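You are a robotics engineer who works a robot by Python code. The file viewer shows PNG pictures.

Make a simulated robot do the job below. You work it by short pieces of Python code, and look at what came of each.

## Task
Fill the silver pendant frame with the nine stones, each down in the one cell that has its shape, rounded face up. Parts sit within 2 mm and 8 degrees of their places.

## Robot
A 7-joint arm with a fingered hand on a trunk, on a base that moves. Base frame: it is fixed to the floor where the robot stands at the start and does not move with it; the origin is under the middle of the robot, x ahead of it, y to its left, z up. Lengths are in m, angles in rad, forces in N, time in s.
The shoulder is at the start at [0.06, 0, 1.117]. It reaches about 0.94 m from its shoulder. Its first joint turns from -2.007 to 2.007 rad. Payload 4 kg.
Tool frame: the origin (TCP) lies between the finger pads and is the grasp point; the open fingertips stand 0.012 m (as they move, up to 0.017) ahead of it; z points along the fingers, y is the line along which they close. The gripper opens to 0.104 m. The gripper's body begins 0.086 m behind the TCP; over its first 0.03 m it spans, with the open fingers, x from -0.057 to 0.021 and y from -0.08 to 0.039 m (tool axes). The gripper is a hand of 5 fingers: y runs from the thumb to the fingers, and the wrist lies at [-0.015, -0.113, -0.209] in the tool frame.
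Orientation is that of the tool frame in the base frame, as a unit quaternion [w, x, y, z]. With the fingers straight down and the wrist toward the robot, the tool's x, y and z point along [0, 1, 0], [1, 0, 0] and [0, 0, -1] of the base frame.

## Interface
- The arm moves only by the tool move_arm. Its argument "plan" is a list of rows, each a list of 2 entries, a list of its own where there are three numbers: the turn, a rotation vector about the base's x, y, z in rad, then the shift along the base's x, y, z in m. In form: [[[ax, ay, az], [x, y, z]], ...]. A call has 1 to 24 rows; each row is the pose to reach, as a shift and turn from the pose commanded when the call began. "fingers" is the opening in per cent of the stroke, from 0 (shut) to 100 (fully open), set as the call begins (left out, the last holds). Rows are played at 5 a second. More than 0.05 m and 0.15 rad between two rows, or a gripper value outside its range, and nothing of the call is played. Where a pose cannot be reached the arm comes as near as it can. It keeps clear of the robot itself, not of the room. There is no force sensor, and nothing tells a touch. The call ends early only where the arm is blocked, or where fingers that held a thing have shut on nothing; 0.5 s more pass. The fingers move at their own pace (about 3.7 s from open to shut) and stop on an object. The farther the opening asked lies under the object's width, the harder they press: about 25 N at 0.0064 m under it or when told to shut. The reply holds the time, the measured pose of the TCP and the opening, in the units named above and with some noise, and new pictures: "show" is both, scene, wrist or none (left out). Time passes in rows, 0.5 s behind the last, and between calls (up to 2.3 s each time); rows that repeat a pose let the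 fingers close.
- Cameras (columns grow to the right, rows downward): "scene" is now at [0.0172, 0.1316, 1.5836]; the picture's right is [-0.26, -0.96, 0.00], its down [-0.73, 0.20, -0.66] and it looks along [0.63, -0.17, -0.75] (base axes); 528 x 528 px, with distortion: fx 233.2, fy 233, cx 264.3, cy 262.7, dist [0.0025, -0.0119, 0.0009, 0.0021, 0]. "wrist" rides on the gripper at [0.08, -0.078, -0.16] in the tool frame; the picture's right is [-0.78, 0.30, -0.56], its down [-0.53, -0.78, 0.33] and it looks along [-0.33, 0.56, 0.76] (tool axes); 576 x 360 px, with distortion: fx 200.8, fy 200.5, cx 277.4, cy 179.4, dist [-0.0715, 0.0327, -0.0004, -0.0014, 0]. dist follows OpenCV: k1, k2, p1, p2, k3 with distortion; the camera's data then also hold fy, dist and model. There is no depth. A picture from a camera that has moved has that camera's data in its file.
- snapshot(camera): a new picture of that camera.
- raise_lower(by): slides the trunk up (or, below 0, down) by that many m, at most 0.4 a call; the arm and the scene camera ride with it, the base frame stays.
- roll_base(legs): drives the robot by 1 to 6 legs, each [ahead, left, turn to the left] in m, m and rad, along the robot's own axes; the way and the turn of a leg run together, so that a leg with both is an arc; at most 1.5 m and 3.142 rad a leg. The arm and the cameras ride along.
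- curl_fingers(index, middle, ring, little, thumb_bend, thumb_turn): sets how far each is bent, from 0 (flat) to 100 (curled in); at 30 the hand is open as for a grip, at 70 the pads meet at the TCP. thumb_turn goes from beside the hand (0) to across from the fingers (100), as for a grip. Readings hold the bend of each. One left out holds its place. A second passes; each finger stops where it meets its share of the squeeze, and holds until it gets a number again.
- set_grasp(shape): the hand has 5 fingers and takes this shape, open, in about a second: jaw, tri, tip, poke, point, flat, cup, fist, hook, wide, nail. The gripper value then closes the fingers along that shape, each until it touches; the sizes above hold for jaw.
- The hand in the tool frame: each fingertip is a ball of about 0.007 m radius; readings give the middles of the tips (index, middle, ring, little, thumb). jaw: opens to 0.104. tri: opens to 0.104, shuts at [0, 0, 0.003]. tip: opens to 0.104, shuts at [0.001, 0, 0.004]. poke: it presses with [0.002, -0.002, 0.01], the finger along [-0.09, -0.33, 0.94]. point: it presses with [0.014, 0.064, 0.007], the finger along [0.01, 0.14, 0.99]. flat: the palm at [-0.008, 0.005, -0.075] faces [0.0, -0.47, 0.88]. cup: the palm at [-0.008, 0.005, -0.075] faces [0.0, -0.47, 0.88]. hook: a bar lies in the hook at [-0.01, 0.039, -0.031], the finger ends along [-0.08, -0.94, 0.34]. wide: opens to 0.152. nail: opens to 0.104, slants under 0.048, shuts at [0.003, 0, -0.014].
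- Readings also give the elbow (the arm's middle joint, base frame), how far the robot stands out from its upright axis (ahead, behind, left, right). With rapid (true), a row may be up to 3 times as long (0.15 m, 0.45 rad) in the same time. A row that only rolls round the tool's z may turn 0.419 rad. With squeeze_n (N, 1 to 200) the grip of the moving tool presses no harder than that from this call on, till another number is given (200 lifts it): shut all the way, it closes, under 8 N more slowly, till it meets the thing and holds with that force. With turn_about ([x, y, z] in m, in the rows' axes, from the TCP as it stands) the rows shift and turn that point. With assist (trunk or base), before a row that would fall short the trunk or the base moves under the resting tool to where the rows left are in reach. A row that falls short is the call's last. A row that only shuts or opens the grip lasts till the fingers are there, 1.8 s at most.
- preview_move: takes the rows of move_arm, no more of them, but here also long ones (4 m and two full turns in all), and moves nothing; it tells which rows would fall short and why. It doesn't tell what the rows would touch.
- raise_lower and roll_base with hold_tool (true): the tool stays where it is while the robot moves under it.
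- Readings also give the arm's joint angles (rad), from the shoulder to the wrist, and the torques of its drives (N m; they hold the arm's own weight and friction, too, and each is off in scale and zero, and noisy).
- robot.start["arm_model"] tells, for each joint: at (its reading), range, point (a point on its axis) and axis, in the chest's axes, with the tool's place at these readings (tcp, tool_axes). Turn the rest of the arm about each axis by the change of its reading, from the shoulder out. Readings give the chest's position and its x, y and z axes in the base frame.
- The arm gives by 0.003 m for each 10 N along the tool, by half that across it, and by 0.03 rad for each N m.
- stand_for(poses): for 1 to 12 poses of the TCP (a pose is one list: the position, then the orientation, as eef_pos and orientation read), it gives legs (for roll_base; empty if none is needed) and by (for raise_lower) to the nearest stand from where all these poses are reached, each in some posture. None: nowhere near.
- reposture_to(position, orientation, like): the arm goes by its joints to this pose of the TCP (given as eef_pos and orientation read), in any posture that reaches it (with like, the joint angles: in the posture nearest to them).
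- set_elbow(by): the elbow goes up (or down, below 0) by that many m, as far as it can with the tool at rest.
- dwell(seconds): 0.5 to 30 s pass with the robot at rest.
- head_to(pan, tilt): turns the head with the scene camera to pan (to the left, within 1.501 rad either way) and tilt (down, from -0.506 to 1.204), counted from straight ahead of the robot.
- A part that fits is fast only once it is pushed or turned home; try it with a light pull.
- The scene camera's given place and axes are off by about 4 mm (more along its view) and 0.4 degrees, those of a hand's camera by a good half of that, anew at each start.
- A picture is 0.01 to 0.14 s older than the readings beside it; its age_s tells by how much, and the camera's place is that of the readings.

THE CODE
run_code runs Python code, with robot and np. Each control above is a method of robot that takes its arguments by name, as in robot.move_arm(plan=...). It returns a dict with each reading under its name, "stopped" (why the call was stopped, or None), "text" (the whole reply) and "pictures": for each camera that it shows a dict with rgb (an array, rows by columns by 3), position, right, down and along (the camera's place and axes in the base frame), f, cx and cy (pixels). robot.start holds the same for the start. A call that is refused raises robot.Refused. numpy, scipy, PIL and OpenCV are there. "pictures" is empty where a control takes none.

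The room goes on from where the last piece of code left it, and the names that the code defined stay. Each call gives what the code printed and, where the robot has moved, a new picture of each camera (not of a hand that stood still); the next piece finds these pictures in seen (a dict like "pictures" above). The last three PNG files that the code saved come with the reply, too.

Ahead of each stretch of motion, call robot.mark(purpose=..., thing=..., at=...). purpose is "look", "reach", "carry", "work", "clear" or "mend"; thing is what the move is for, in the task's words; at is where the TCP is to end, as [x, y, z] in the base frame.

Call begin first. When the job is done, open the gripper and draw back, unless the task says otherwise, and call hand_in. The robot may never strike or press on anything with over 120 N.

Request:
begin()

```text
The code runs in /workdir/runs/start0.
time: 0.0
eef_pos: [0.4054, -0.2588, 1.0339]
orientation: [-0.001, 0.707, 0.707, 0.0]
width: 0.1035
shape: jaw
bend: [30.0, 30.0, 30.0, 30.0, 30.0, 97.0]
fingertips: [[0.0059, 0.0575, 0.0029], [-0.0107, 0.0588, 0.004], [-0.0286, 0.0589, 0.0007], [-0.0435, 0.0569, -0.0195], [0.0007, -0.0585, 0.0029]]
joint angles: [0.958, 0.23, 0.098, 1.995, 0.829, 0.639, -1.48]
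joint torques: [0.23, -10.98, 0.07, -6.77, 0.59, -0.07, 0.0]
elbow: [0.1057, -0.0679, 1.4598]
trunk travel left (down, up): [-0.697, 0.293]
robot x, y, heading: [0.0007, 0.0018, -0.003]
stands out: [0.481, 0.276, 0.276, 0.323]
chest position: [0.0002, -0.0006, 1.1162]
chest axes: [[1.0, 0.0, -0.0007], [0.0, 1.0, 0.0002], [0.0007, -0.0002, 1.0]]
head pan, tilt: [-0.269, 0.852]
at 0 s; pictures: scene, wrist
```

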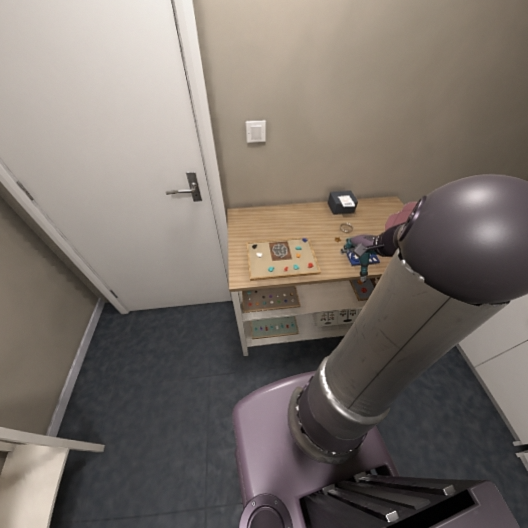

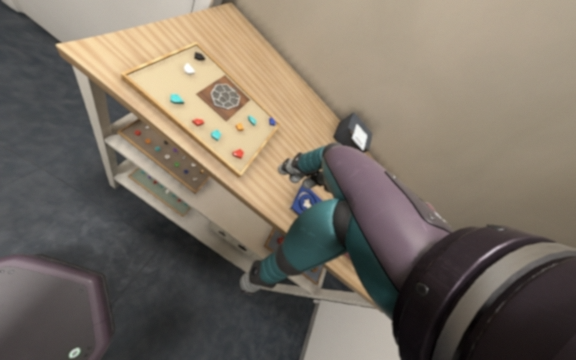

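```python
import cv2, json
from PIL import Image
s=robot.start
print({k:v for k,v in s.items() if k not in('pictures','text')})
for c,p in s['pictures'].items():
    print(c,{k:v for k,v in p.items() if k!='rgb'},p['rgb'].shape)
def crop(p,x0,y0,x1,y1,sc,name):
    im=p['rgb'][y0:y1,x0:x1]
    im=cv2.resize(im,None,fx=sc,fy=sc,interpolation=cv2.INTER_CUBIC)
    Image.fromarray(im).save(name)
crop(s['pictures']['scene'],235,225,335,290,10,'a.png')
crop(s['pictures']['wrist'],110,30,300,185,6,'b.png')
```

```text
{'stopped': None, 'time': 0.0, 'eef_pos': [0.4054, -0.2588, 1.0339], 'orientation': [-0.001, 0.707, 0.707, 0.0], 'width': 0.1035, 'shape': 'jaw', 'bend': [30.0, 30.0, 30.0, 30.0, 30.0, 97.0], 'fingertips': [[0.0059, 0.0575, 0.0029], [-0.0107, 0.0588, 0.004], [-0.0286, 0.0589, 0.0007], [-0.0435, 0.0569, -0.0195], [0.0007, -0.0585, 0.0029]], 'joint angles': [0.958, 0.23, 0.098, 1.995, 0.829, 0.639, -1.48], 'joint torques': [0.23, -10.98, 0.07, -6.77, 0.59, -0.07, 0.0], 'elbow': [0.1057, -0.0679, 1.4598], 'trunk travel left (down, up)': [-0.697, 0.293], 'robot x, y, heading': [0.0007, 0.0018, -0.003], 'stands out': [0.481, 0.276, 0.276, 0.323], 'chest position': [0.0002, -0.0006, 1.1162], 'chest axes': [[1.0, 0.0, -0.0007], [0.0, 1.0, 0.0002], [0.0007, -0.0002, 1.0]], 'head pan, tilt': [-0.269, 0.852], 'arm_model': {'at': [0.95784, 0.23126, 0.09809, 1.99543, 0.82816, 0.63827, -1.48021], 'range': [[-1.95477, 1.95477], [-0.31416, 2.70526], [-2.56563, 2.56563], [0.03491, 2.6529], [-2.86234, 2.86234], [-2.00713, 2.00713], [-3.00197, 3.00197]], 'point': [[0.0593, 0.0002, -0.0998], [0.0592, 0.0002, 0.0002], [0.073, -0.0195, 0.1024], [0.1051, -0.0654, 0.3409], [0.1641, -0.1318, 0.2727], [0.2895, -0.2731, 0.1279], [0.3317, -0.2731, 0.0721]], 'axis': [[0.0007, -0.0002, -1.0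], [0.8179, 0.5753, 0.0005], [0.1311, -0.1873, 0.9735], [0.7591, 0.6505, 0.0229], [0.5269, -0.5935, -0.6084], [0.7949, 0.0908, 0.5999], [0.6024, -0.0001, -0.7982]], 'slides': [False, False, False, False, False, False, False], 'tcp': [0.4031, -0.2581, -0.0812], 'tool_axes': [[-0.0001, 1.0, -0.0002], [1.0, 0.0001, 0.0007], [0.0007, -0.0002, -1.0]]}}
scene {'position': array([0.0172, 0.1316, 1.5836]), 'right': array([-0.2649, -0.9643,  0.    ]), 'down': array([-0.726 ,  0.1994, -0.6581]), 'along': array([ 0.6346, -0.1744, -0.7529]), 'f': 233.2, 'cx': 264.3, 'cy': 262.7, 'fy': 233.0, 'dist': array([ 0.0025, -0.0119,  0.0009,  0.0021,  0.    ]), 'model': 'radial', 'age_s': 0.046} (528, 528, 3)
wrist {'position': array([ 0.3266, -0.179 ,  1.1936]), 'right': array([ 0.2972, -0.7762,  0.556 ]), 'down': array([-0.7772, -0.535 , -0.3314]), 'along': array([ 0.5547, -0.3336, -0.7623]), 'f': 200.8, 'cx': 277.4, 'cy': 179.4, 'fy': 200.5, 'dist': array([-0.0715,  0.0327, -0.0004, -0.0014,  0.    ]), 'model': 'radial', 'age_s': 0.051} (360, 576, 3)
at 0 s; pictures: a.png, b.png
```

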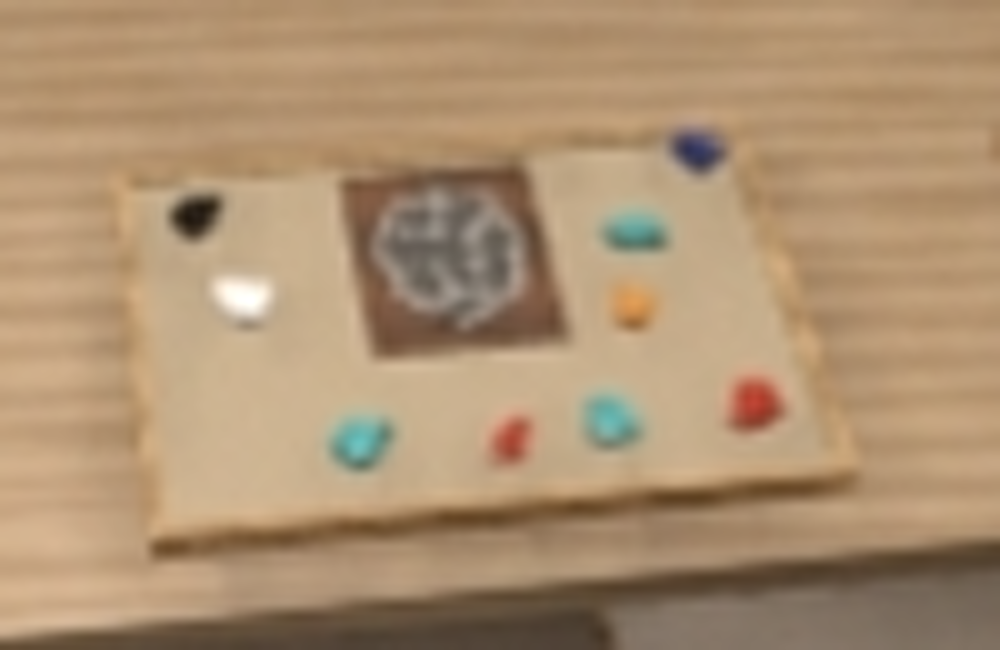

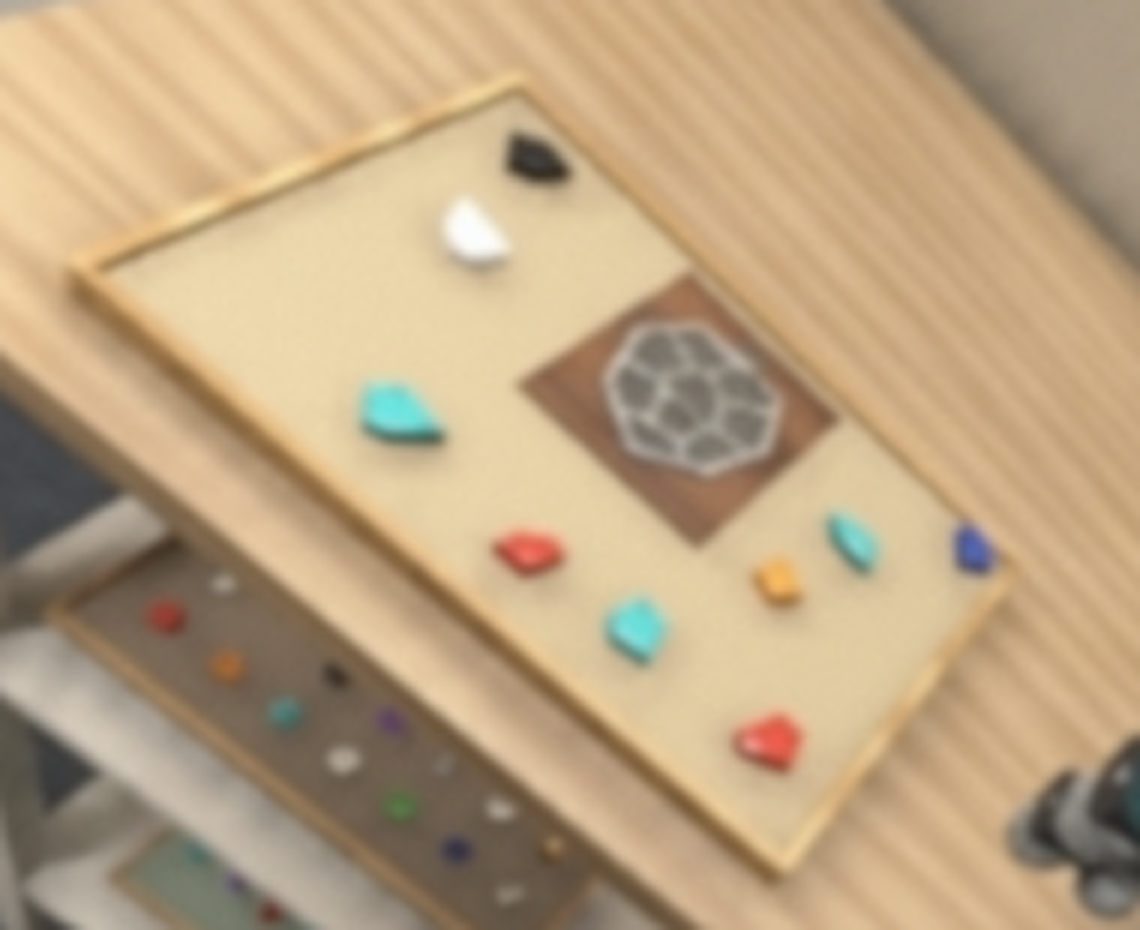

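```python
from scipy.spatial.transform import Rotation as Rot
from scipy.optimize import least_squares, minimize
def Kd(p):
    return np.array([[p['f'],0,p['cx']],[0,p.get('fy',p['f']),p['cy']],[0,0,1.]]),np.array(p['dist'],float)
def Rc(p):
    M=np.array([p['right'],p['down'],p['along']],float).T
    U,_,Vt=np.linalg.svd(M); return U@Vt
def rays(p,uv):
    K,d=Kd(p); uv=np.array(uv,float).reshape(-1,1,2)
    n=cv2.undistortPointsIter(uv,K,d,None,None,(3,50,1e-9)).reshape(-1,2)
    r=np.c_[n,np.ones(len(n))]@Rc(p).T
    return r/np.linalg.norm(r,axis=1)[:,None]
def proj(p,X):
    K,d=Kd(p); X=np.array(X,float).reshape(-1,3)
    c=(X-p['position'])@Rc(p)
    x=c[:,0]/c[:,2];y=c[:,1]/c[:,2];r2=x*x+y*y
    k=1+d[0]*r2+d[1]*r2*r2+d[4]*r2**3
    xd=x*k+2*d[2]*x*y+d[3]*(r2+2*x*x); yd=y*k+d[2]*(r2+2*y*y)+2*d[3]*x*y
    return np.c_[K[0,0]*xd+K[0,2],K[1,1]*yd+K[1,2]]
def tri(obs):
    A=np.zeros((3,3));b=np.zeros(3)
    for p,uv in obs:
        r=rays(p,uv)[0];M=np.eye(3)-np.outer(r,r);A+=M;b+=M@p['position']
    X=np.linalg.solve(A,b)
    return X,[np.round(proj(p,X)[0]-uv,2) for p,uv in obs]
def onz(p,uv,z):
    r=rays(p,uv);t=(z-p['position'][2])/r[:,2];return p['position']+r*t[:,None]
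S0=s['pictures']['scene'];W0=s['pictures']['wrist']
pa={'black':((195,215),(535,158)),'white':((243,297),(473,235)),'t1':((360,441),(397,413)),'r1':((512,440),(530,553)),'t2':((610,420),(637,629)),'r2':((755,403),(771,741)),'or':((633,304),(778,582)),'t3':((635,231),(853,541)),'blue':((697,151),(973,549)),
'pend':((450,254),(693,396)),'b1':((341,181),(690,271)),'b2':((375,358),(516,385)),'b3':((571,342),(699,548)),'b4':((523,162),(841,418)),'c1':((152,540),(75,266)),'c2':((858,470),(785,868)),'c3':((118,183),(519,76))}
for k,(a,b) in pa.items():
    ua=(np.array(a)+.5)/10-.5+[235,225];ub=(np.array(b)+.5)/6-.5+[110,30]
    X,e=tri([(S0,ua),(W0,ub)]);print(k,X.round(4),e)
import inspect
print([m for m in dir(robot) if not m.startswith('_')])
crop(S0,210,170,440,370,4,'a.png')
crop(W0,0,0,576,360,2,'b.png')
```

```text
black [ 0.7719 -0.0265  0.8209] [array([ 0.  , -0.04]), array([-0.05,  0.05])]
white [ 0.7129 -0.0343  0.8227] [array([0. , 0.1]), array([ 0.13, -0.14])]
t1 [ 0.6198 -0.0614  0.8224] [array([-0.01, -0.06]), array([-0.07,  0.11])]
r1 [ 0.6022 -0.1233  0.8235] [array([-0.01, -0.02]), array([-0.02,  0.04])]
t2 [ 0.6014 -0.1671  0.8237] [array([-0., -0.]), array([-0.  ,  0.01])]
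r2 [ 0.59   -0.2278  0.8291] [array([-0.01, -0.03]), array([-0.03,  0.05])]
or [ 0.66   -0.1996  0.8252] [array([0.02, 0.2 ]), array([ 0.25, -0.28])]
t3 [ 0.7014 -0.216   0.8271] [array([-0.01,  0.13]), array([ 0.18, -0.16])]
blue [ 0.7432 -0.2627  0.8275] [array([-0.02,  0.11]), array([ 0.17, -0.11])]
pend [ 0.7139 -0.1317  0.8239] [array([ 0.  , -0.07]), array([-0.09,  0.08])]
b1 [ 0.7762 -0.0982  0.8211] [array([ 0.01, -0.15]), array([-0.22,  0.18])]
b2 [ 0.6647 -0.0815  0.8207] [array([-0.  , -0.04]), array([-0.05,  0.06])]
b3 [ 0.6521 -0.1679  0.8203] [array([-0.02, -0.19]), array([-0.23,  0.28])]
b4 [ 0.7642 -0.1841  0.8211] [array([-0.01,  0.1 ]), array([ 0.14, -0.11])]
c1 [0.5986 0.0346 0.8145] [array([-0.06, -0.24]), array([-0.28,  0.46])]
c2 [ 0.5458 -0.2543  0.8297] [array([-0.19, -0.32]), array([-0.23,  0.68])]
c3 [0.8069 0.0024 0.8186] [array([ 0.03, -0.39]), array([-0.55,  0.48])]
['Refused', 'start']
at 0 s; pictures: a.png, b.png
```

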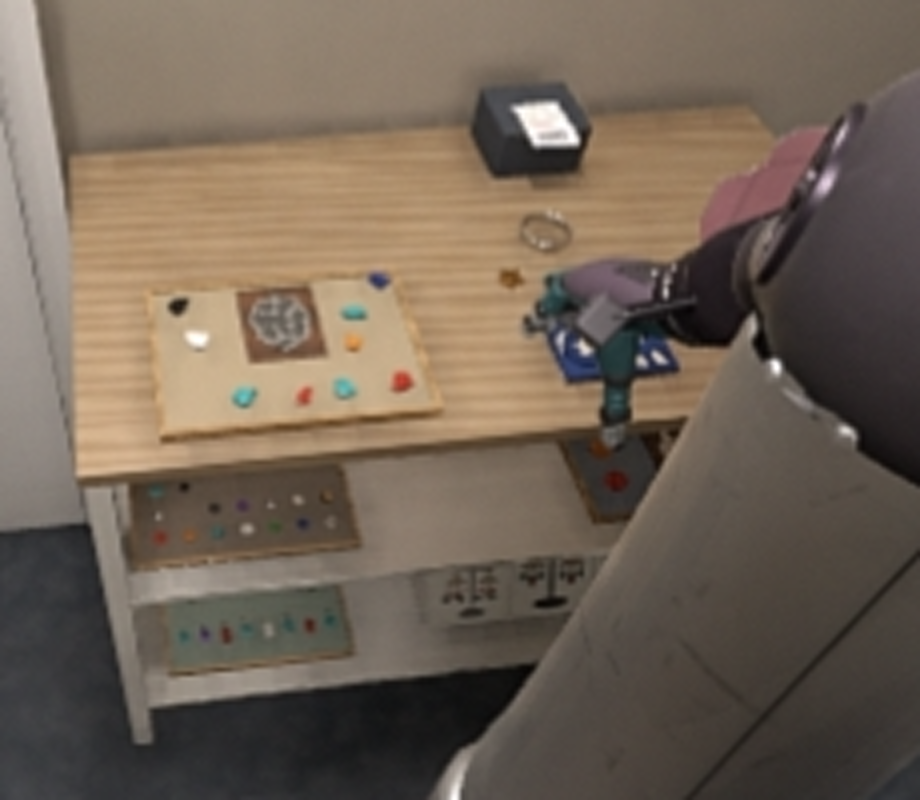

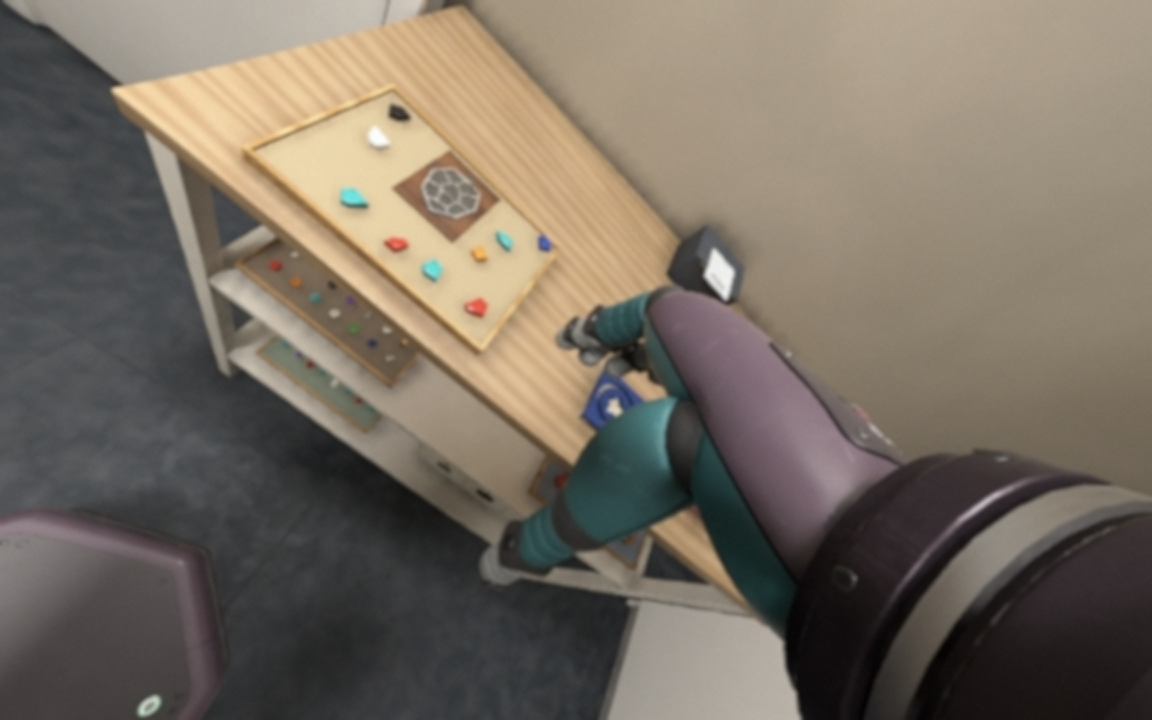

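```python
import time
t0=time.time()
rs=[robot.snapshot(camera='wrist') for i in range(12)]
print(time.time()-t0)
print(rs[0].keys()); print(rs[0]['text'])
for r in rs: 
    p=r['pictures']['wrist'];print(r.get('time'),r.get('eef_pos'),r.get('orientation'),p['position'],p['along'],p['age_s'])
A=np.array([r['pictures']['wrist']['rgb'] for r in rs],float)
print(A.std(0).mean())
def rect(p,z,xr,yr,res,img=None):
    # top view: up=+x, left=+y
    xs=np.arange(xr[1],xr[0],-res);ys=np.arange(yr[1],yr[0],-res)
    X,Y=np.meshgrid(xs,ys,indexing='ij')
    uv=proj(p,np.c_[X.ravel(),Y.ravel(),np.full(X.size,z)]).reshape(*X.shape,2).astype(np.float32)
    im=(p['rgb'] if img is None else img).astype(np.float32)
    return cv2.remap(im,uv[...,0],uv[...,1],cv2.INTER_CUBIC)
def save(im,n): Image.fromarray(np.clip(im,0,255).astype(np.uint8)).save(n)
W0a=dict(W0);W0a['rgb']=A.mean(0)
save(rect(W0a,0.823,(0.53,0.82),(-0.31,0.05),0.0003),'a.png')
```

```text
4.736308813095093
dict_keys(['stopped', 'text', 'taken', 'pictures'])
taken
None None None [ 0.3266 -0.179   1.1936] [ 0.5547 -0.3336 -0.7623] 0.051
None None None [ 0.3266 -0.179   1.1936] [ 0.5547 -0.3336 -0.7623] 0.051
None None None [ 0.3266 -0.179   1.1936] [ 0.5547 -0.3336 -0.7623] 0.051
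None None None [ 0.3266 -0.179   1.1936] [ 0.5547 -0.3336 -0.7623] 0.051
None None None [ 0.3266 -0.179   1.1936] [ 0.5547 -0.3336 -0.7623] 0.051
None None None [ 0.3266 -0.179   1.1936] [ 0.5547 -0.3336 -0.7623] 0.051
None None None [ 0.3266 -0.179   1.1936] [ 0.5547 -0.3336 -0.7623] 0.051
None None None [ 0.3266 -0.179   1.1936] [ 0.5547 -0.3336 -0.7623] 0.051
None None None [ 0.3266 -0.179   1.1936] [ 0.5547 -0.3336 -0.7623] 0.051
None None None [ 0.3266 -0.179   1.1936] [ 0.5547 -0.3336 -0.7623] 0.051
None None None [ 0.3266 -0.179   1.1936] [ 0.5547 -0.3336 -0.7623] 0.051
None None None [ 0.3266 -0.179   1.1936] [ 0.5547 -0.3336 -0.7623] 0.051
3.9126403028346584
at 0 s; pictures: a.png
```

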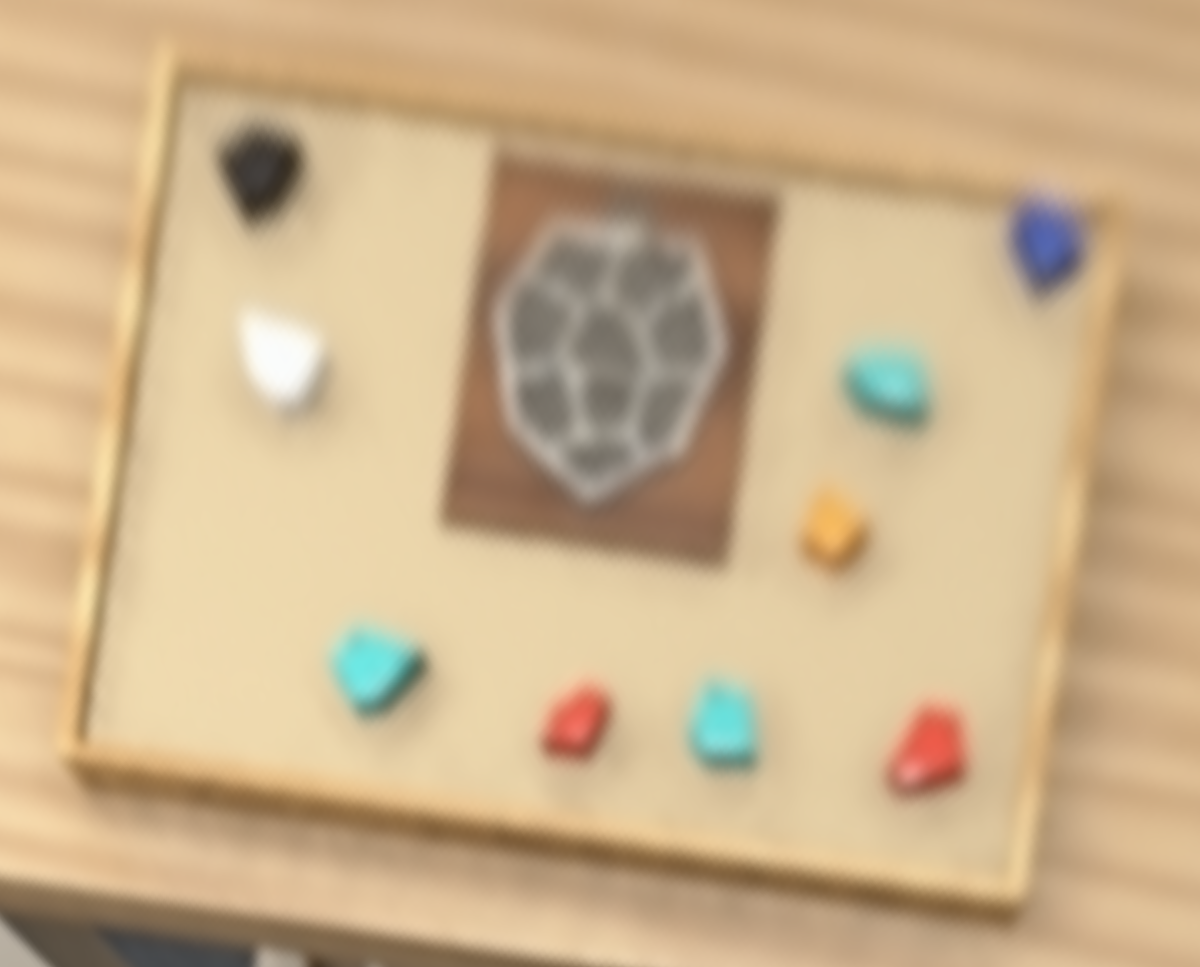

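```python
am=s['arm_model'];Q0=np.array(am['at']);QR=np.array(am['range']);AP=np.array(am['point']);AX=np.array(am['axis']);AX/=np.linalg.norm(AX,axis=1)[:,None]
T0=np.array(am['tcp']);TA=np.array(am['tool_axes']).T
R0=np.array([[0,1,0],[1,0,0],[0,0,-1.]]).T
def rv(a,t):
    K=np.array([[0,-a[2],a[1]],[a[2],0,-a[0]],[-a[1],a[0],0]]);return np.eye(3)+np.sin(t)*K+(1-np.cos(t))*K@K
def Rz(d): return rv([0,0,1],np.radians(d))
def fk(q,full=False):
    R=np.eye(3);t=np.zeros(3);ps=[];ax=[]
    for i in range(7):
        ps.append(R@AP[i]+t);ax.append(R@AX[i])
        Ri=rv(AX[i],q[i]-Q0[i]);t=t+R@(AP[i]-Ri@AP[i]);R=R@Ri
    if full: return R@T0+t,R@TA,np.array(ps),np.array(ax)
    return R@T0+t,R@TA
def ik(q,p,R,it=40):
    q=np.array(q,float)
    for k in range(it):
        t,Rt,ps,ax=fk(q,True)
        e=np.r_[p-t,0.3*Rot.from_matrix(R@Rt.T).as_rotvec()]
        if np.linalg.norm(e)<1e-5:break
        J=np.r_[np.cross(ax,t-ps).T,0.3*ax.T]
        dq=J.T@np.linalg.solve(J@J.T+1e-4*np.eye(6),e)
        lock=((q<=QR[:,0])&(dq<0))|((q>=QR[:,1])&(dq>0))
        if lock.any():
            J[:,lock]=0;dq=J.T@np.linalg.solve(J@J.T+1e-4*np.eye(6),e)
        dq*=min(1,0.3/np.abs(dq).max());q=np.clip(q+dq,QR[:,0],QR[:,1])
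    return q,np.linalg.norm(e)
np.set_printoptions(suppress=True,linewidth=200,precision=4)
def sweep(ch,P,verbose=False):
    q=Q0.copy();p=np.array(P)-ch
    for a in np.linspace(0,1,15): q,e=ik(q,T0+(p-T0)*a,R0)
    out=[]
    for sg in(-1,1):
        qq=q.copy();last=None
        for y in range(0,271,5):
            qq,e=ik(qq,p,Rz(sg*y)@R0)
            if e>5e-4:break
            last=sg*y
            if verbose and y%30==0:print(sg*y,qq.round(2))
        out.append(last)
    return out
PP=[(0.714,-0.132,0.84),(0.772,-0.027,0.84),(0.743,-0.263,0.84),(0.62,-0.06,0.84),(0.59,-0.228,0.84)]
for dx in(0,0.1,0.18):
  for dz in(-0.1,0,0.1,0.2):
    print(dx,dz,[sweep(np.array([dx,0,1.116+dz]),P) for P in PP])
sweep(np.array([0.15,0,1.116]),PP[0],True)
print(onz(S0,[(229,289),(360,277),(228,209),(398,196)],0.812))
```

```text
0 -0.1 [[-120, 80], [-85, 65], [-95, 40], [-180, 160], [-180, 130]]
0 0 [[-115, 80], [-85, 65], [-95, 35], [-270, 180], [-270, 150]]
0 0.1 [[-110, 70], [-75, 55], [-85, 30], [-270, 170], [-180, 120]]
0 0.2 [[-90, 55], [-60, 10], [-65, 10], [-145, 115], [-150, 90]]
0.1 -0.1 [[-180, 145], [-140, 125], [-145, 85], [-270, 205], [-230, 180]]
0.1 0 [[-270, 170], [-140, 120], [-145, 80], [-270, 210], [-270, 185]]
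0.1 0.1 [[-180, 140], [-130, 110], [-135, 70], [-270, 205], [-270, 180]]
0.1 0.2 [[-145, 105], [-110, 90], [-120, 55], [None, None], [-270, 170]]
0.18 -0.1 [[-215, 190], [-190, 190], [-195, 135], [-270, 220], [-270, 190]]
0.18 0 [[-270, 195], [-270, 195], [-270, 155], [-270, 225], [-270, 195]]
0.18 0.1 [[-270, 190], [-270, 190], [-200, 130], [-270, 225], [-270, 190]]
0.18 0.2 [[-270, 180], [-185, 165], [-160, 90], [None, None], [-30, 185]]
0 [ 0.93  0.99  0.74  1.84  1.07 -0.26 -1.77]
-30 [ 0.89  1.06  0.87  1.88  1.07 -0.75 -1.32]
-60 [ 0.75  1.1   0.88  1.77  1.3  -1.12 -0.99]
-90 [ 0.63  1.17  0.89  1.57  1.56 -1.4  -0.72]
-120 [ 0.55  1.26  0.9   1.32  1.8  -1.62 -0.46]
-150 [ 0.52  1.34  0.91  1.07  2.02 -1.78 -0.17]
-180 [ 0.54  1.41  0.94  0.88  2.24 -1.85  0.18]
-210 [ 0.63  1.44  0.98  0.84  2.44 -1.78  0.59]
-240 [ 0.78  1.42  1.01  0.97  2.61 -1.55  1.  ]
-270 [ 0.94  1.36  1.01  1.19  2.71 -1.19  1.38]
0 [ 0.93  0.99  0.74  1.84  1.07 -0.26 -1.77]
30 [ 0.66  0.9   0.28  1.69  0.98  0.4  -1.93]
60 [ 0.62  0.99  0.21  1.45  0.67  0.82 -2.04]
90 [ 0.56  1.1   0.2   1.19  0.43  1.19 -2.24]
120 [ 0.47  1.21  0.21  0.97  0.21  1.49 -2.51]
150 [ 0.36  1.26  0.2   0.84 -0.02  1.67 -2.85]
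180 [ 0.5   1.37  0.8   0.88 -0.78  1.8  -3.  ]
[[ 0.5701  0.1262  0.812 ]
 [ 0.486  -0.4101  0.812 ]
 [ 1.1     0.0418  0.812 ]
 [ 0.9619 -0.9388  0.812 ]]
at 0 s; pictures: none, as the robot has not moved
```

```python
robot.mark(purpose='reach',thing='stones on the tray',at=[0.575,-0.259,1.034])
r=robot.roll_base(legs=[[0.17,0,0]])
print(r['text'])
LOG=[]
VIEWS={}
def look(name,n=10,r=None):
    ps=[robot.snapshot(camera='wrist')['pictures']['wrist'] for i in range(n)]
    p=dict(ps[-1]);p['rgb']=np.mean([q['rgb'] for q in ps],0).astype(np.float32)
    p['read']={k:v for k,v in (r or LAST).items() if k not in('pictures','text')}
    VIEWS[name]=p;return p
LAST=r
v=look('v1');print(v['position'],v['along'])
save(rect(v,0.823,(0.53,0.82),(-0.31,0.05),0.0003),'a.png')
```

```text
time: 1.9
eef_pos: [0.5758, -0.258, 1.034]
orientation: [-0.001, 0.707, 0.707, -0.001]
width: 0.1035
shape: jaw
bend: [30.0, 30.0, 30.0, 30.0, 30.0, 97.0]
fingertips: [[0.0059, 0.0575, 0.0029], [-0.0107, 0.0588, 0.004], [-0.0286, 0.0589, 0.0007], [-0.0435, 0.0569, -0.0195], [0.0007, -0.0585, 0.0029]]
joint angles: [0.958, 0.232, 0.098, 1.995, 0.826, 0.639, -1.478]
joint torques: [0.25, -11.29, 0.09, -6.6, 0.62, -0.1, -0.03]
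elbow: [0.2787, -0.0661, 1.4578]
trunk travel left (down, up): [-0.697, 0.293]
robot x, y, heading: [0.1694, -0.0017, 0.003]
stands out: [0.481, 0.276, 0.276, 0.324]
chest position: [0.1711, 0.0002, 1.1158]
chest axes: [[1.0, 0.0011, -0.0009], [-0.0011, 1.0, 0.0002], [0.0009, -0.0002, 1.0]]
head pan, tilt: [-0.269, 0.852]
[ 0.4985 -0.1796  1.1944] [ 0.5543 -0.3322 -0.7632]
at 2 s; pictures: scene, wrist, a.png
```

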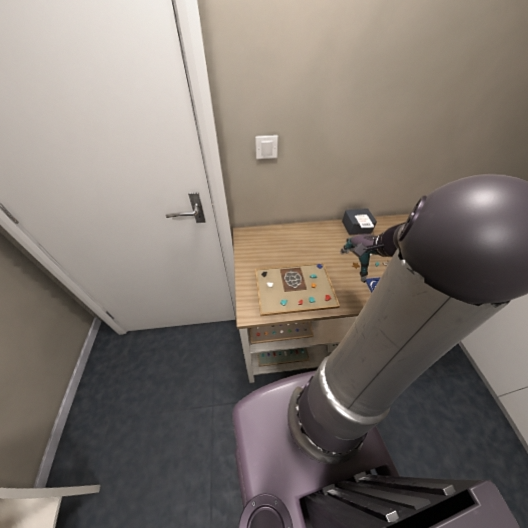

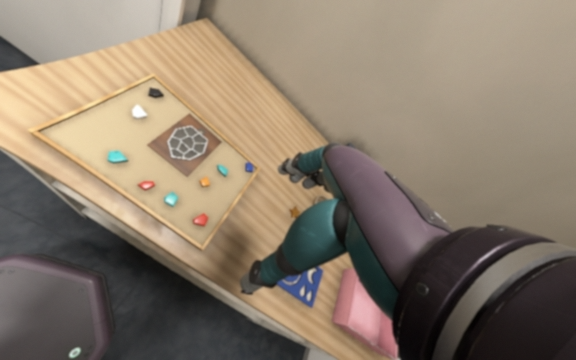

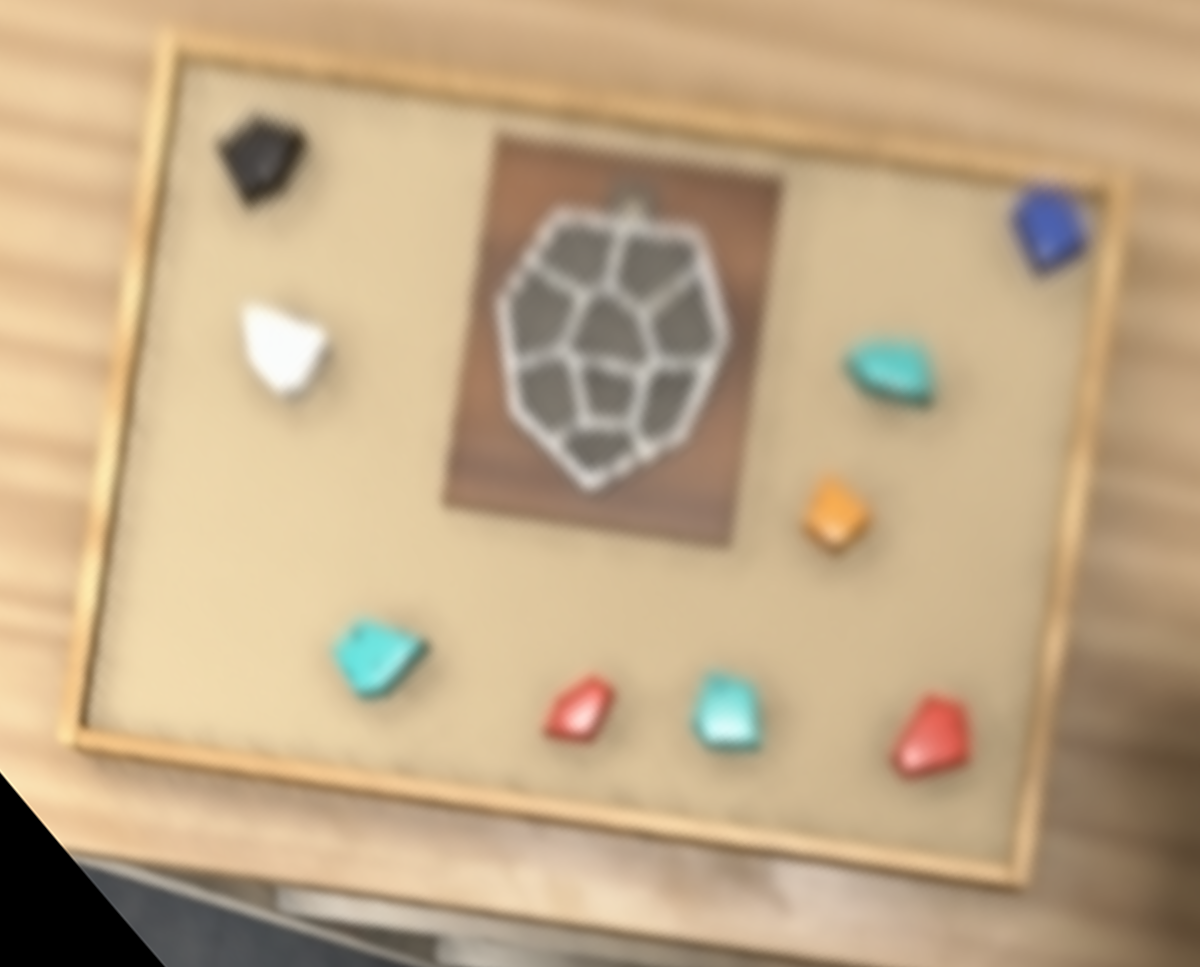

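```python
CMD={'p':np.array([0.5757,-0.2585,1.034]),'R':R0.copy(),'yaw':0.}
def qR(q): return Rot.from_quat([q[1],q[2],q[3],q[0]]).as_matrix()
def play(poses,fingers=None,preview=False,**kw):
    rows=[[Rot.from_matrix(R@CMD['R'].T).as_rotvec().tolist(),(np.array(p)-CMD['p']).tolist()] for p,R in poses]
    if preview: return robot.preview_move(plan=rows)
    if fingers is not None: kw['fingers']=float(fingers)
    r=robot.move_arm(plan=rows,**kw)
    global LAST;LAST=r
    CMD['p']=np.array(poses[-1][0],float);CMD['R']=poses[-1][1].copy()
    LOG.append((CMD['p'].copy(),CMD['R'].copy(),{k:v for k,v in r.items() if k!='pictures'}))
    e=np.array(r['eef_pos'])-CMD['p'];er=Rot.from_matrix(qR(r['orientation'])@CMD['R'].T).as_rotvec()
    print('t',r['time'],'stopped',r['stopped'],'cmd',CMD['p'],'err mm',(e*1e3).round(1),'deg',np.degrees(er).round(2),'w',r['width'],'q',r['joint angles'],'chest z',r['chest position'][2])
    if r['stopped']:print(r['text'])
    return r
def ease(n):
    t=np.arange(1,n+1)/n;return 0.5-0.5*np.cos(np.pi*t)
def line(p,yaw=None,n=None,arc=0.):
    p=np.array(p,float);y0=CMD['yaw'];yaw=y0 if yaw is None else yaw
    if n is None:n=int(max(2,np.ceil((np.linalg.norm(p-CMD['p'])+arc)*1.57/0.04),np.ceil(np.radians(abs(yaw-y0))*1.57/0.145)))
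    return [(CMD['p']+(p-CMD['p'])*a+[0,0,arc*np.sin(np.pi*a)],Rz(y0+(yaw-y0)*a)@R0) for a in ease(n)]
robot.mark(purpose='reach',thing='orange stone',at=[0.675,-0.205,0.89])
r=play(line([0.675,-0.205,0.89]))
v=look('v2');print(v['position'],v['along'],v['age_s'])
save(rect(v,0.832,(0.53,0.82),(-0.31,0.05),0.00025),'a.png')
```

```text
t 4.8 stopped None cmd [ 0.675 -0.205  0.89 ] err mm [-1.1  0.1  2.8] deg [0.   0.16 0.  ] w 0.1035 q [0.96, 0.691, 0.454, 1.937, 1.183, 0.112, -1.831] chest z 1.1158
[ 0.598  -0.126   1.0521] [ 0.5554 -0.3336 -0.7618] 0.041
at 5 s; pictures: scene, wrist, a.png
```

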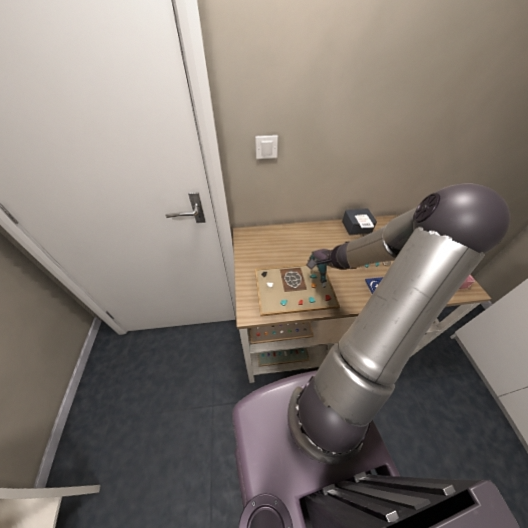

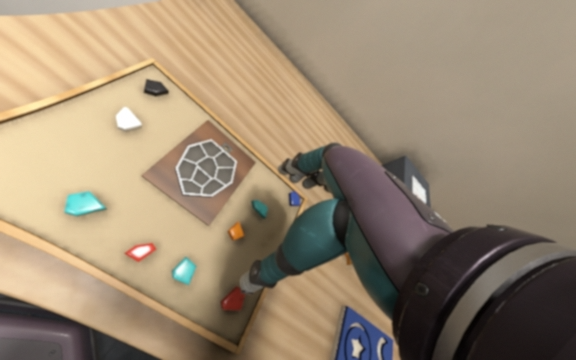

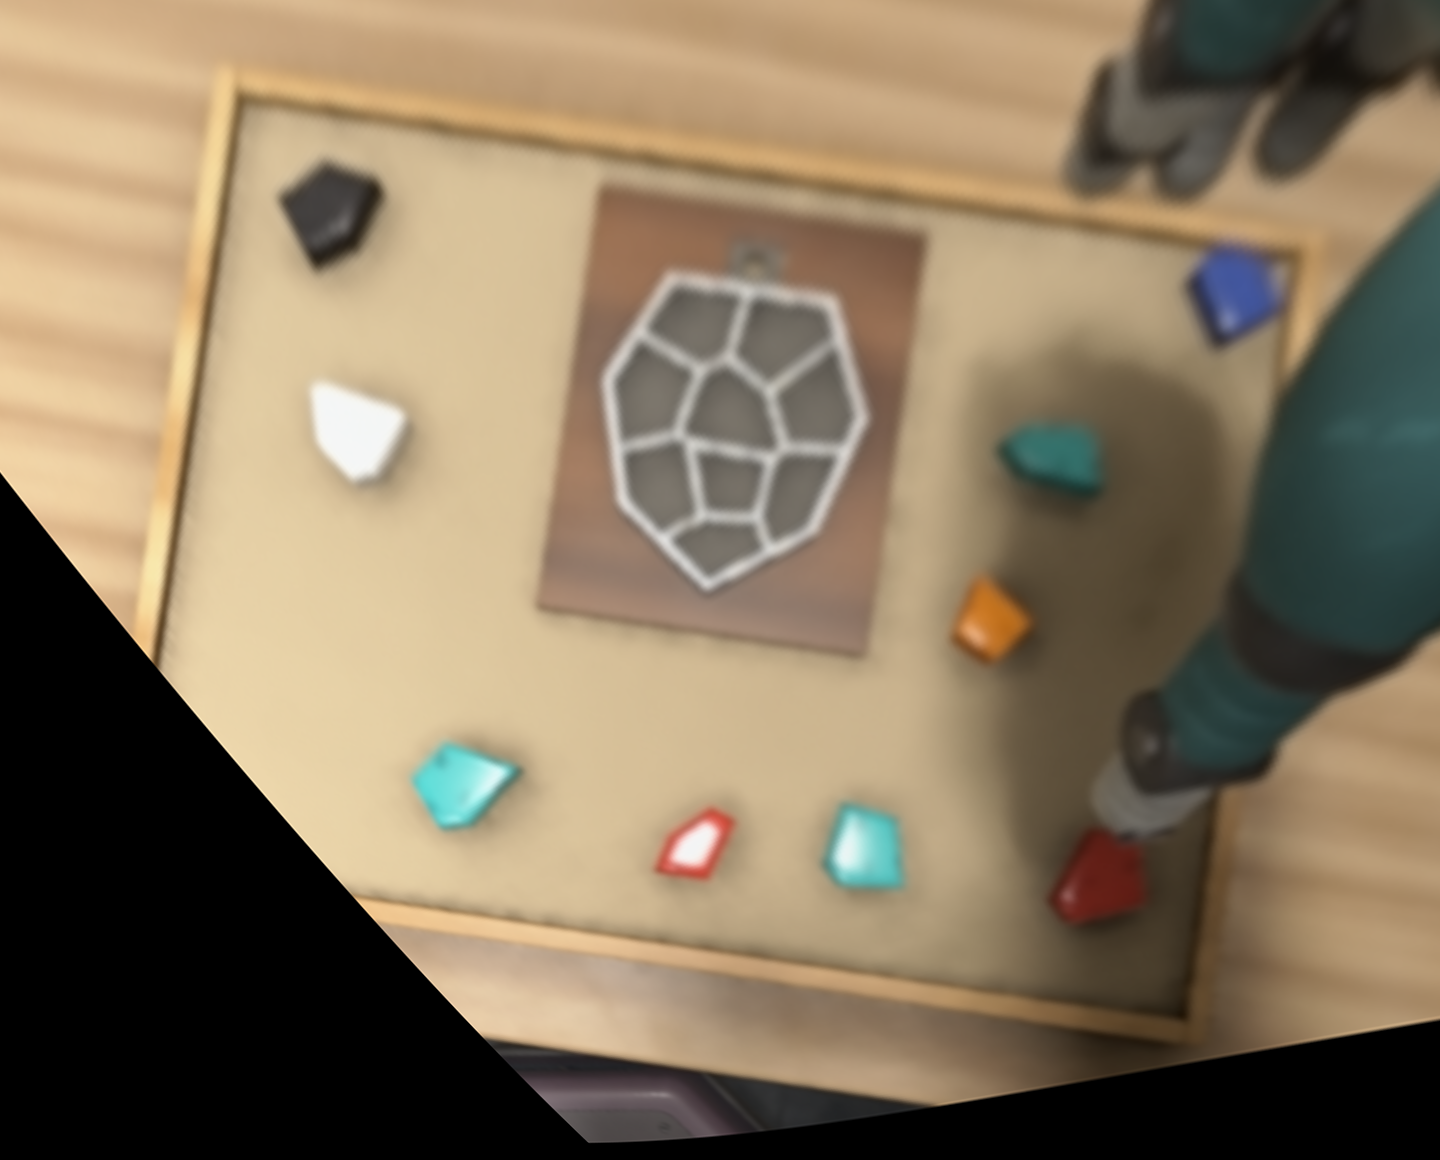

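```python
print({k:v for k,v in seen['wrist'].items() if k!='rgb'})
v2a=VIEWS['v2']
v=look('v2',60);print(v['position'],v['along'],v['age_s'])
g=lambda a:cv2.cvtColor(a.astype(np.float32),cv2.COLOR_RGB2GRAY)
print(cv2.phaseCorrelate(g(v2a['rgb'])[60:300,40:240],g(v['rgb'])[60:300,40:240]))
def deconv(im,sig=1.1,lam=0.003):
    im=np.pad(im,((16,16),(16,16),(0,0)),mode='reflect')
    h,w=im.shape[:2];fy=np.fft.fftfreq(h)[:,None];fx=np.fft.fftfreq(w)[None]
    H=np.exp(-2*np.pi**2*sig**2*(fx**2+fy**2))
    G=H/(H*H+lam*(fx**2+fy**2)/0.09)
    return np.real(np.fft.ifft2(np.fft.fft2(im,axes=(0,1))*G[...,None],axes=(0,1)))[16:-16,16:-16].astype(np.float32)
D=deconv(v['rgb'])
save(cv2.resize(D[60:330,50:320],None,fx=5,fy=5,interpolation=cv2.INTER_LANCZOS4),'a.png')
save(rect(v,0.832,(0.655,0.775),(-0.19,-0.075),0.0001,D),'b.png')
```

```text
{'position': array([ 0.598 , -0.126 ,  1.0521]), 'right': array([ 0.2977, -0.7756,  0.5566]), 'down': array([-0.7765, -0.5359, -0.3314]), 'along': array([ 0.5554, -0.3336, -0.7618]), 'f': 200.8, 'cx': 277.4, 'cy': 179.4, 'fy': 200.5, 'dist': array([-0.0715,  0.0327, -0.0004, -0.0014,  0.    ]), 'model': 'radial', 'age_s': 0.041}
[ 0.598  -0.126   1.0521] [ 0.5554 -0.3336 -0.7618] 0.041
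((-0.00284486699898423, 0.0014080899740207542), 0.9926900798479716)
at 5 s; pictures: a.png, b.png
```

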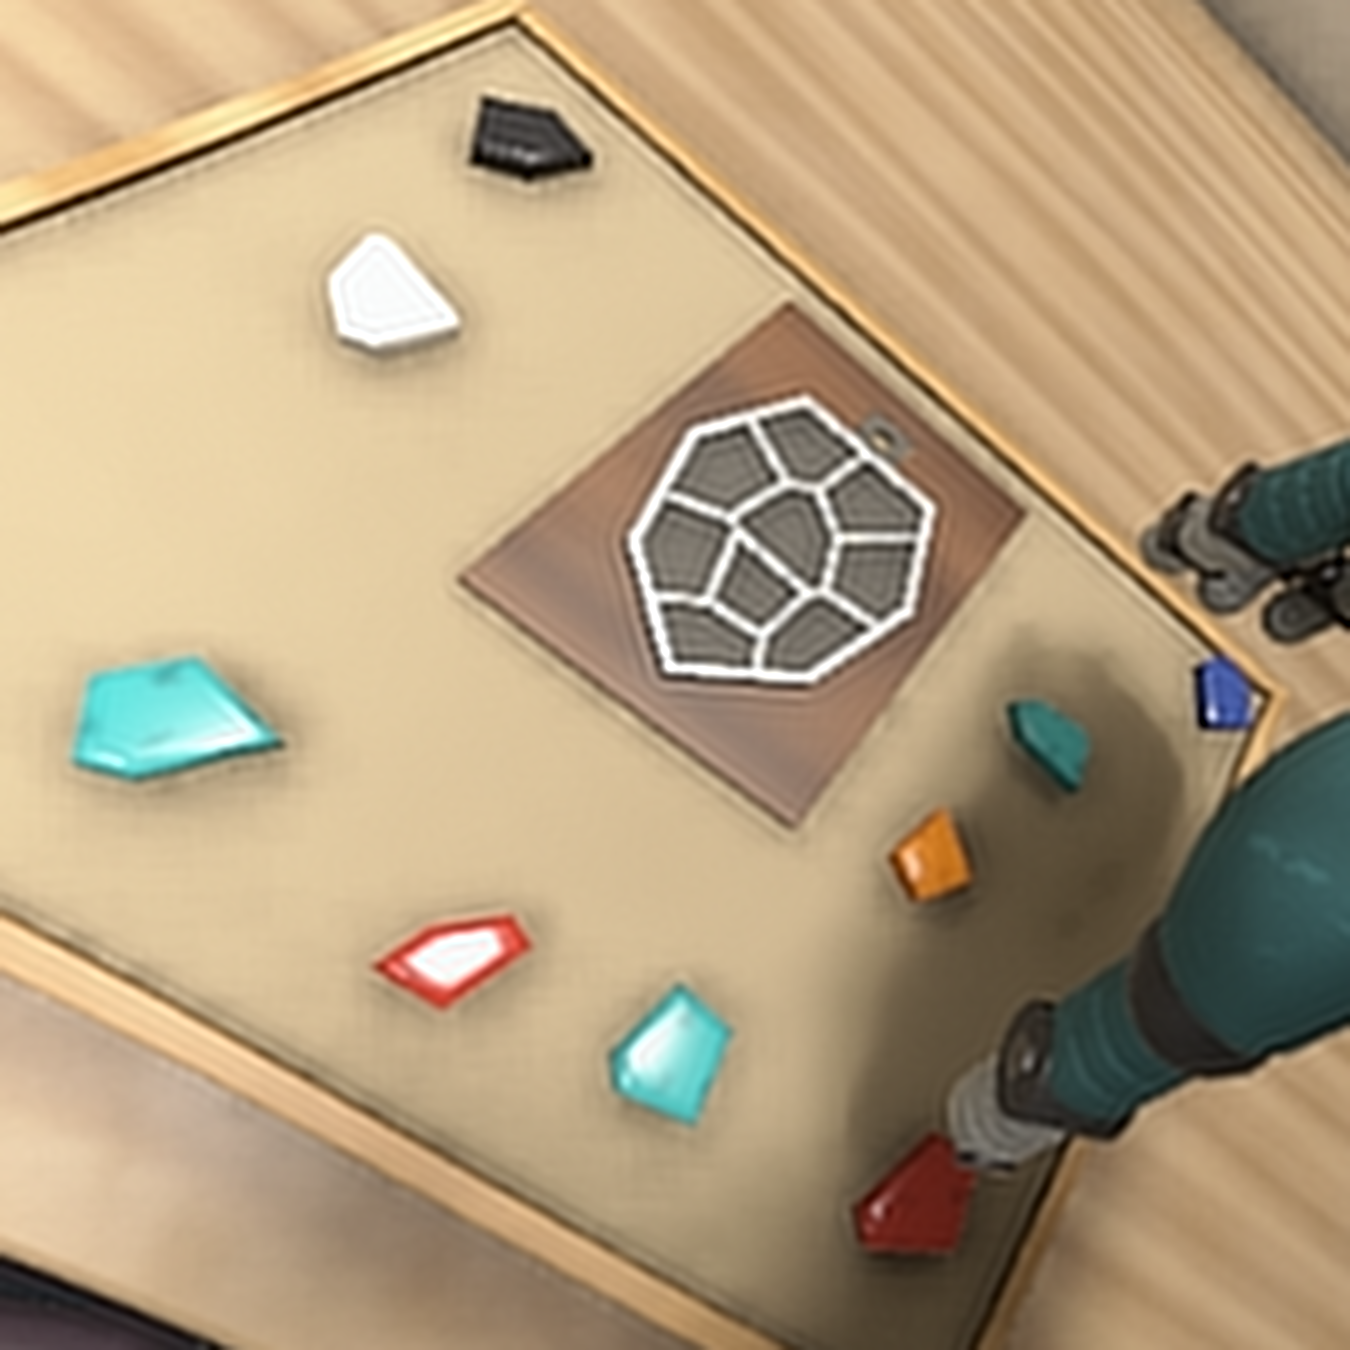

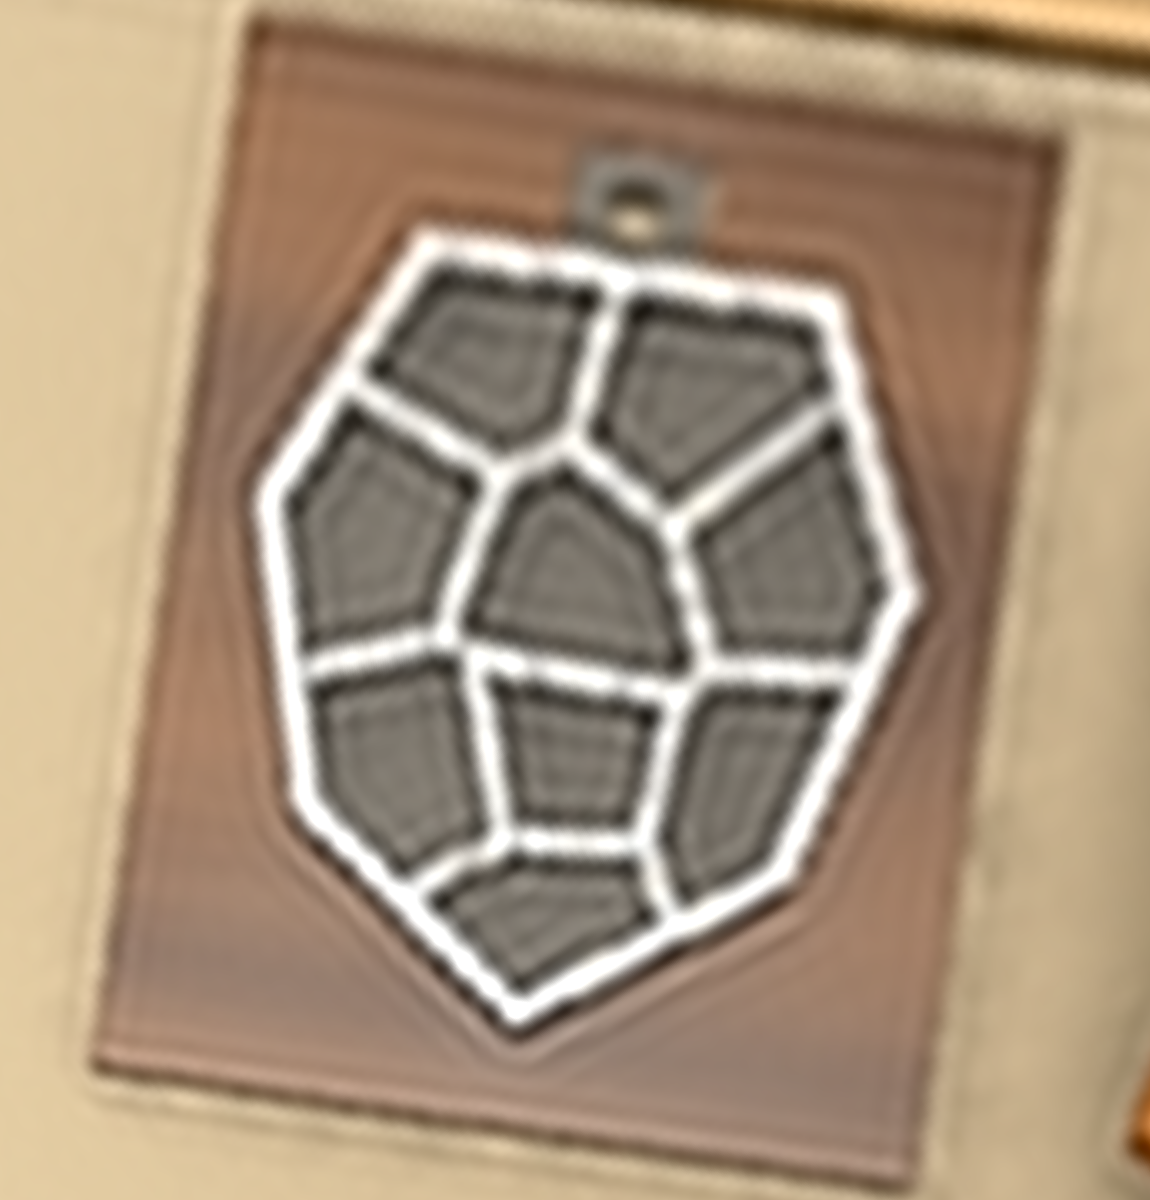

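```python
v2=VIEWS['v2'];v2['D']=deconv(v2['rgb'],1.0,0.002)
v1=VIEWS['v1'];v1['D']=deconv(v1['rgb'],1.0,0.006)
v0=W0a;v0['rgb']=v0['rgb'].astype(np.float32);v0['D']=deconv(v0['rgb'],1.0,0.006);v0['read']={k:x for k,x in s.items() if k not in('pictures','text')};VIEWS['v0']=v0
cen={'black':(331,212),'white':(357,430),'t1':(463,784),'r1':(696,846),'t2':(864,847),'r2':(1102,880),'or':(989,620),'t3':(1057,457),'blue':(1234,292)}
SC={k:np.array([0.82-b*0.00025,0.05-a*0.00025]) for k,(a,b) in cen.items()}
def tiles(v,z,keys=None,h=0.02,res=0.00008):
    T=[]
    for k in keys or SC:
        c=SC[k];im=np.ascontiguousarray(np.clip(rect(v,z,(c[0]-h,c[0]+h),(c[1]-h,c[1]+h),res,v['D']),0,255))[:int(2*h/res),:int(2*h/res)].astype(np.uint8).copy()
        cv2.putText(im,k,(5,20),0,0.7,(0,0,0),2);T.append(im)
    while len(T)%3:T.append(T[0]*0)
    return np.vstack([np.hstack(T[i:i+3]) for i in range(0,len(T),3)])
save(tiles(v2,0.832),'a.png')
save(tiles(v1,0.832,res=0.00012),'b.png')
save(tiles(v0,0.832,res=0.00012),'c.png')
```

```text
at 5 s; pictures: a.png, b.png, c.png
```

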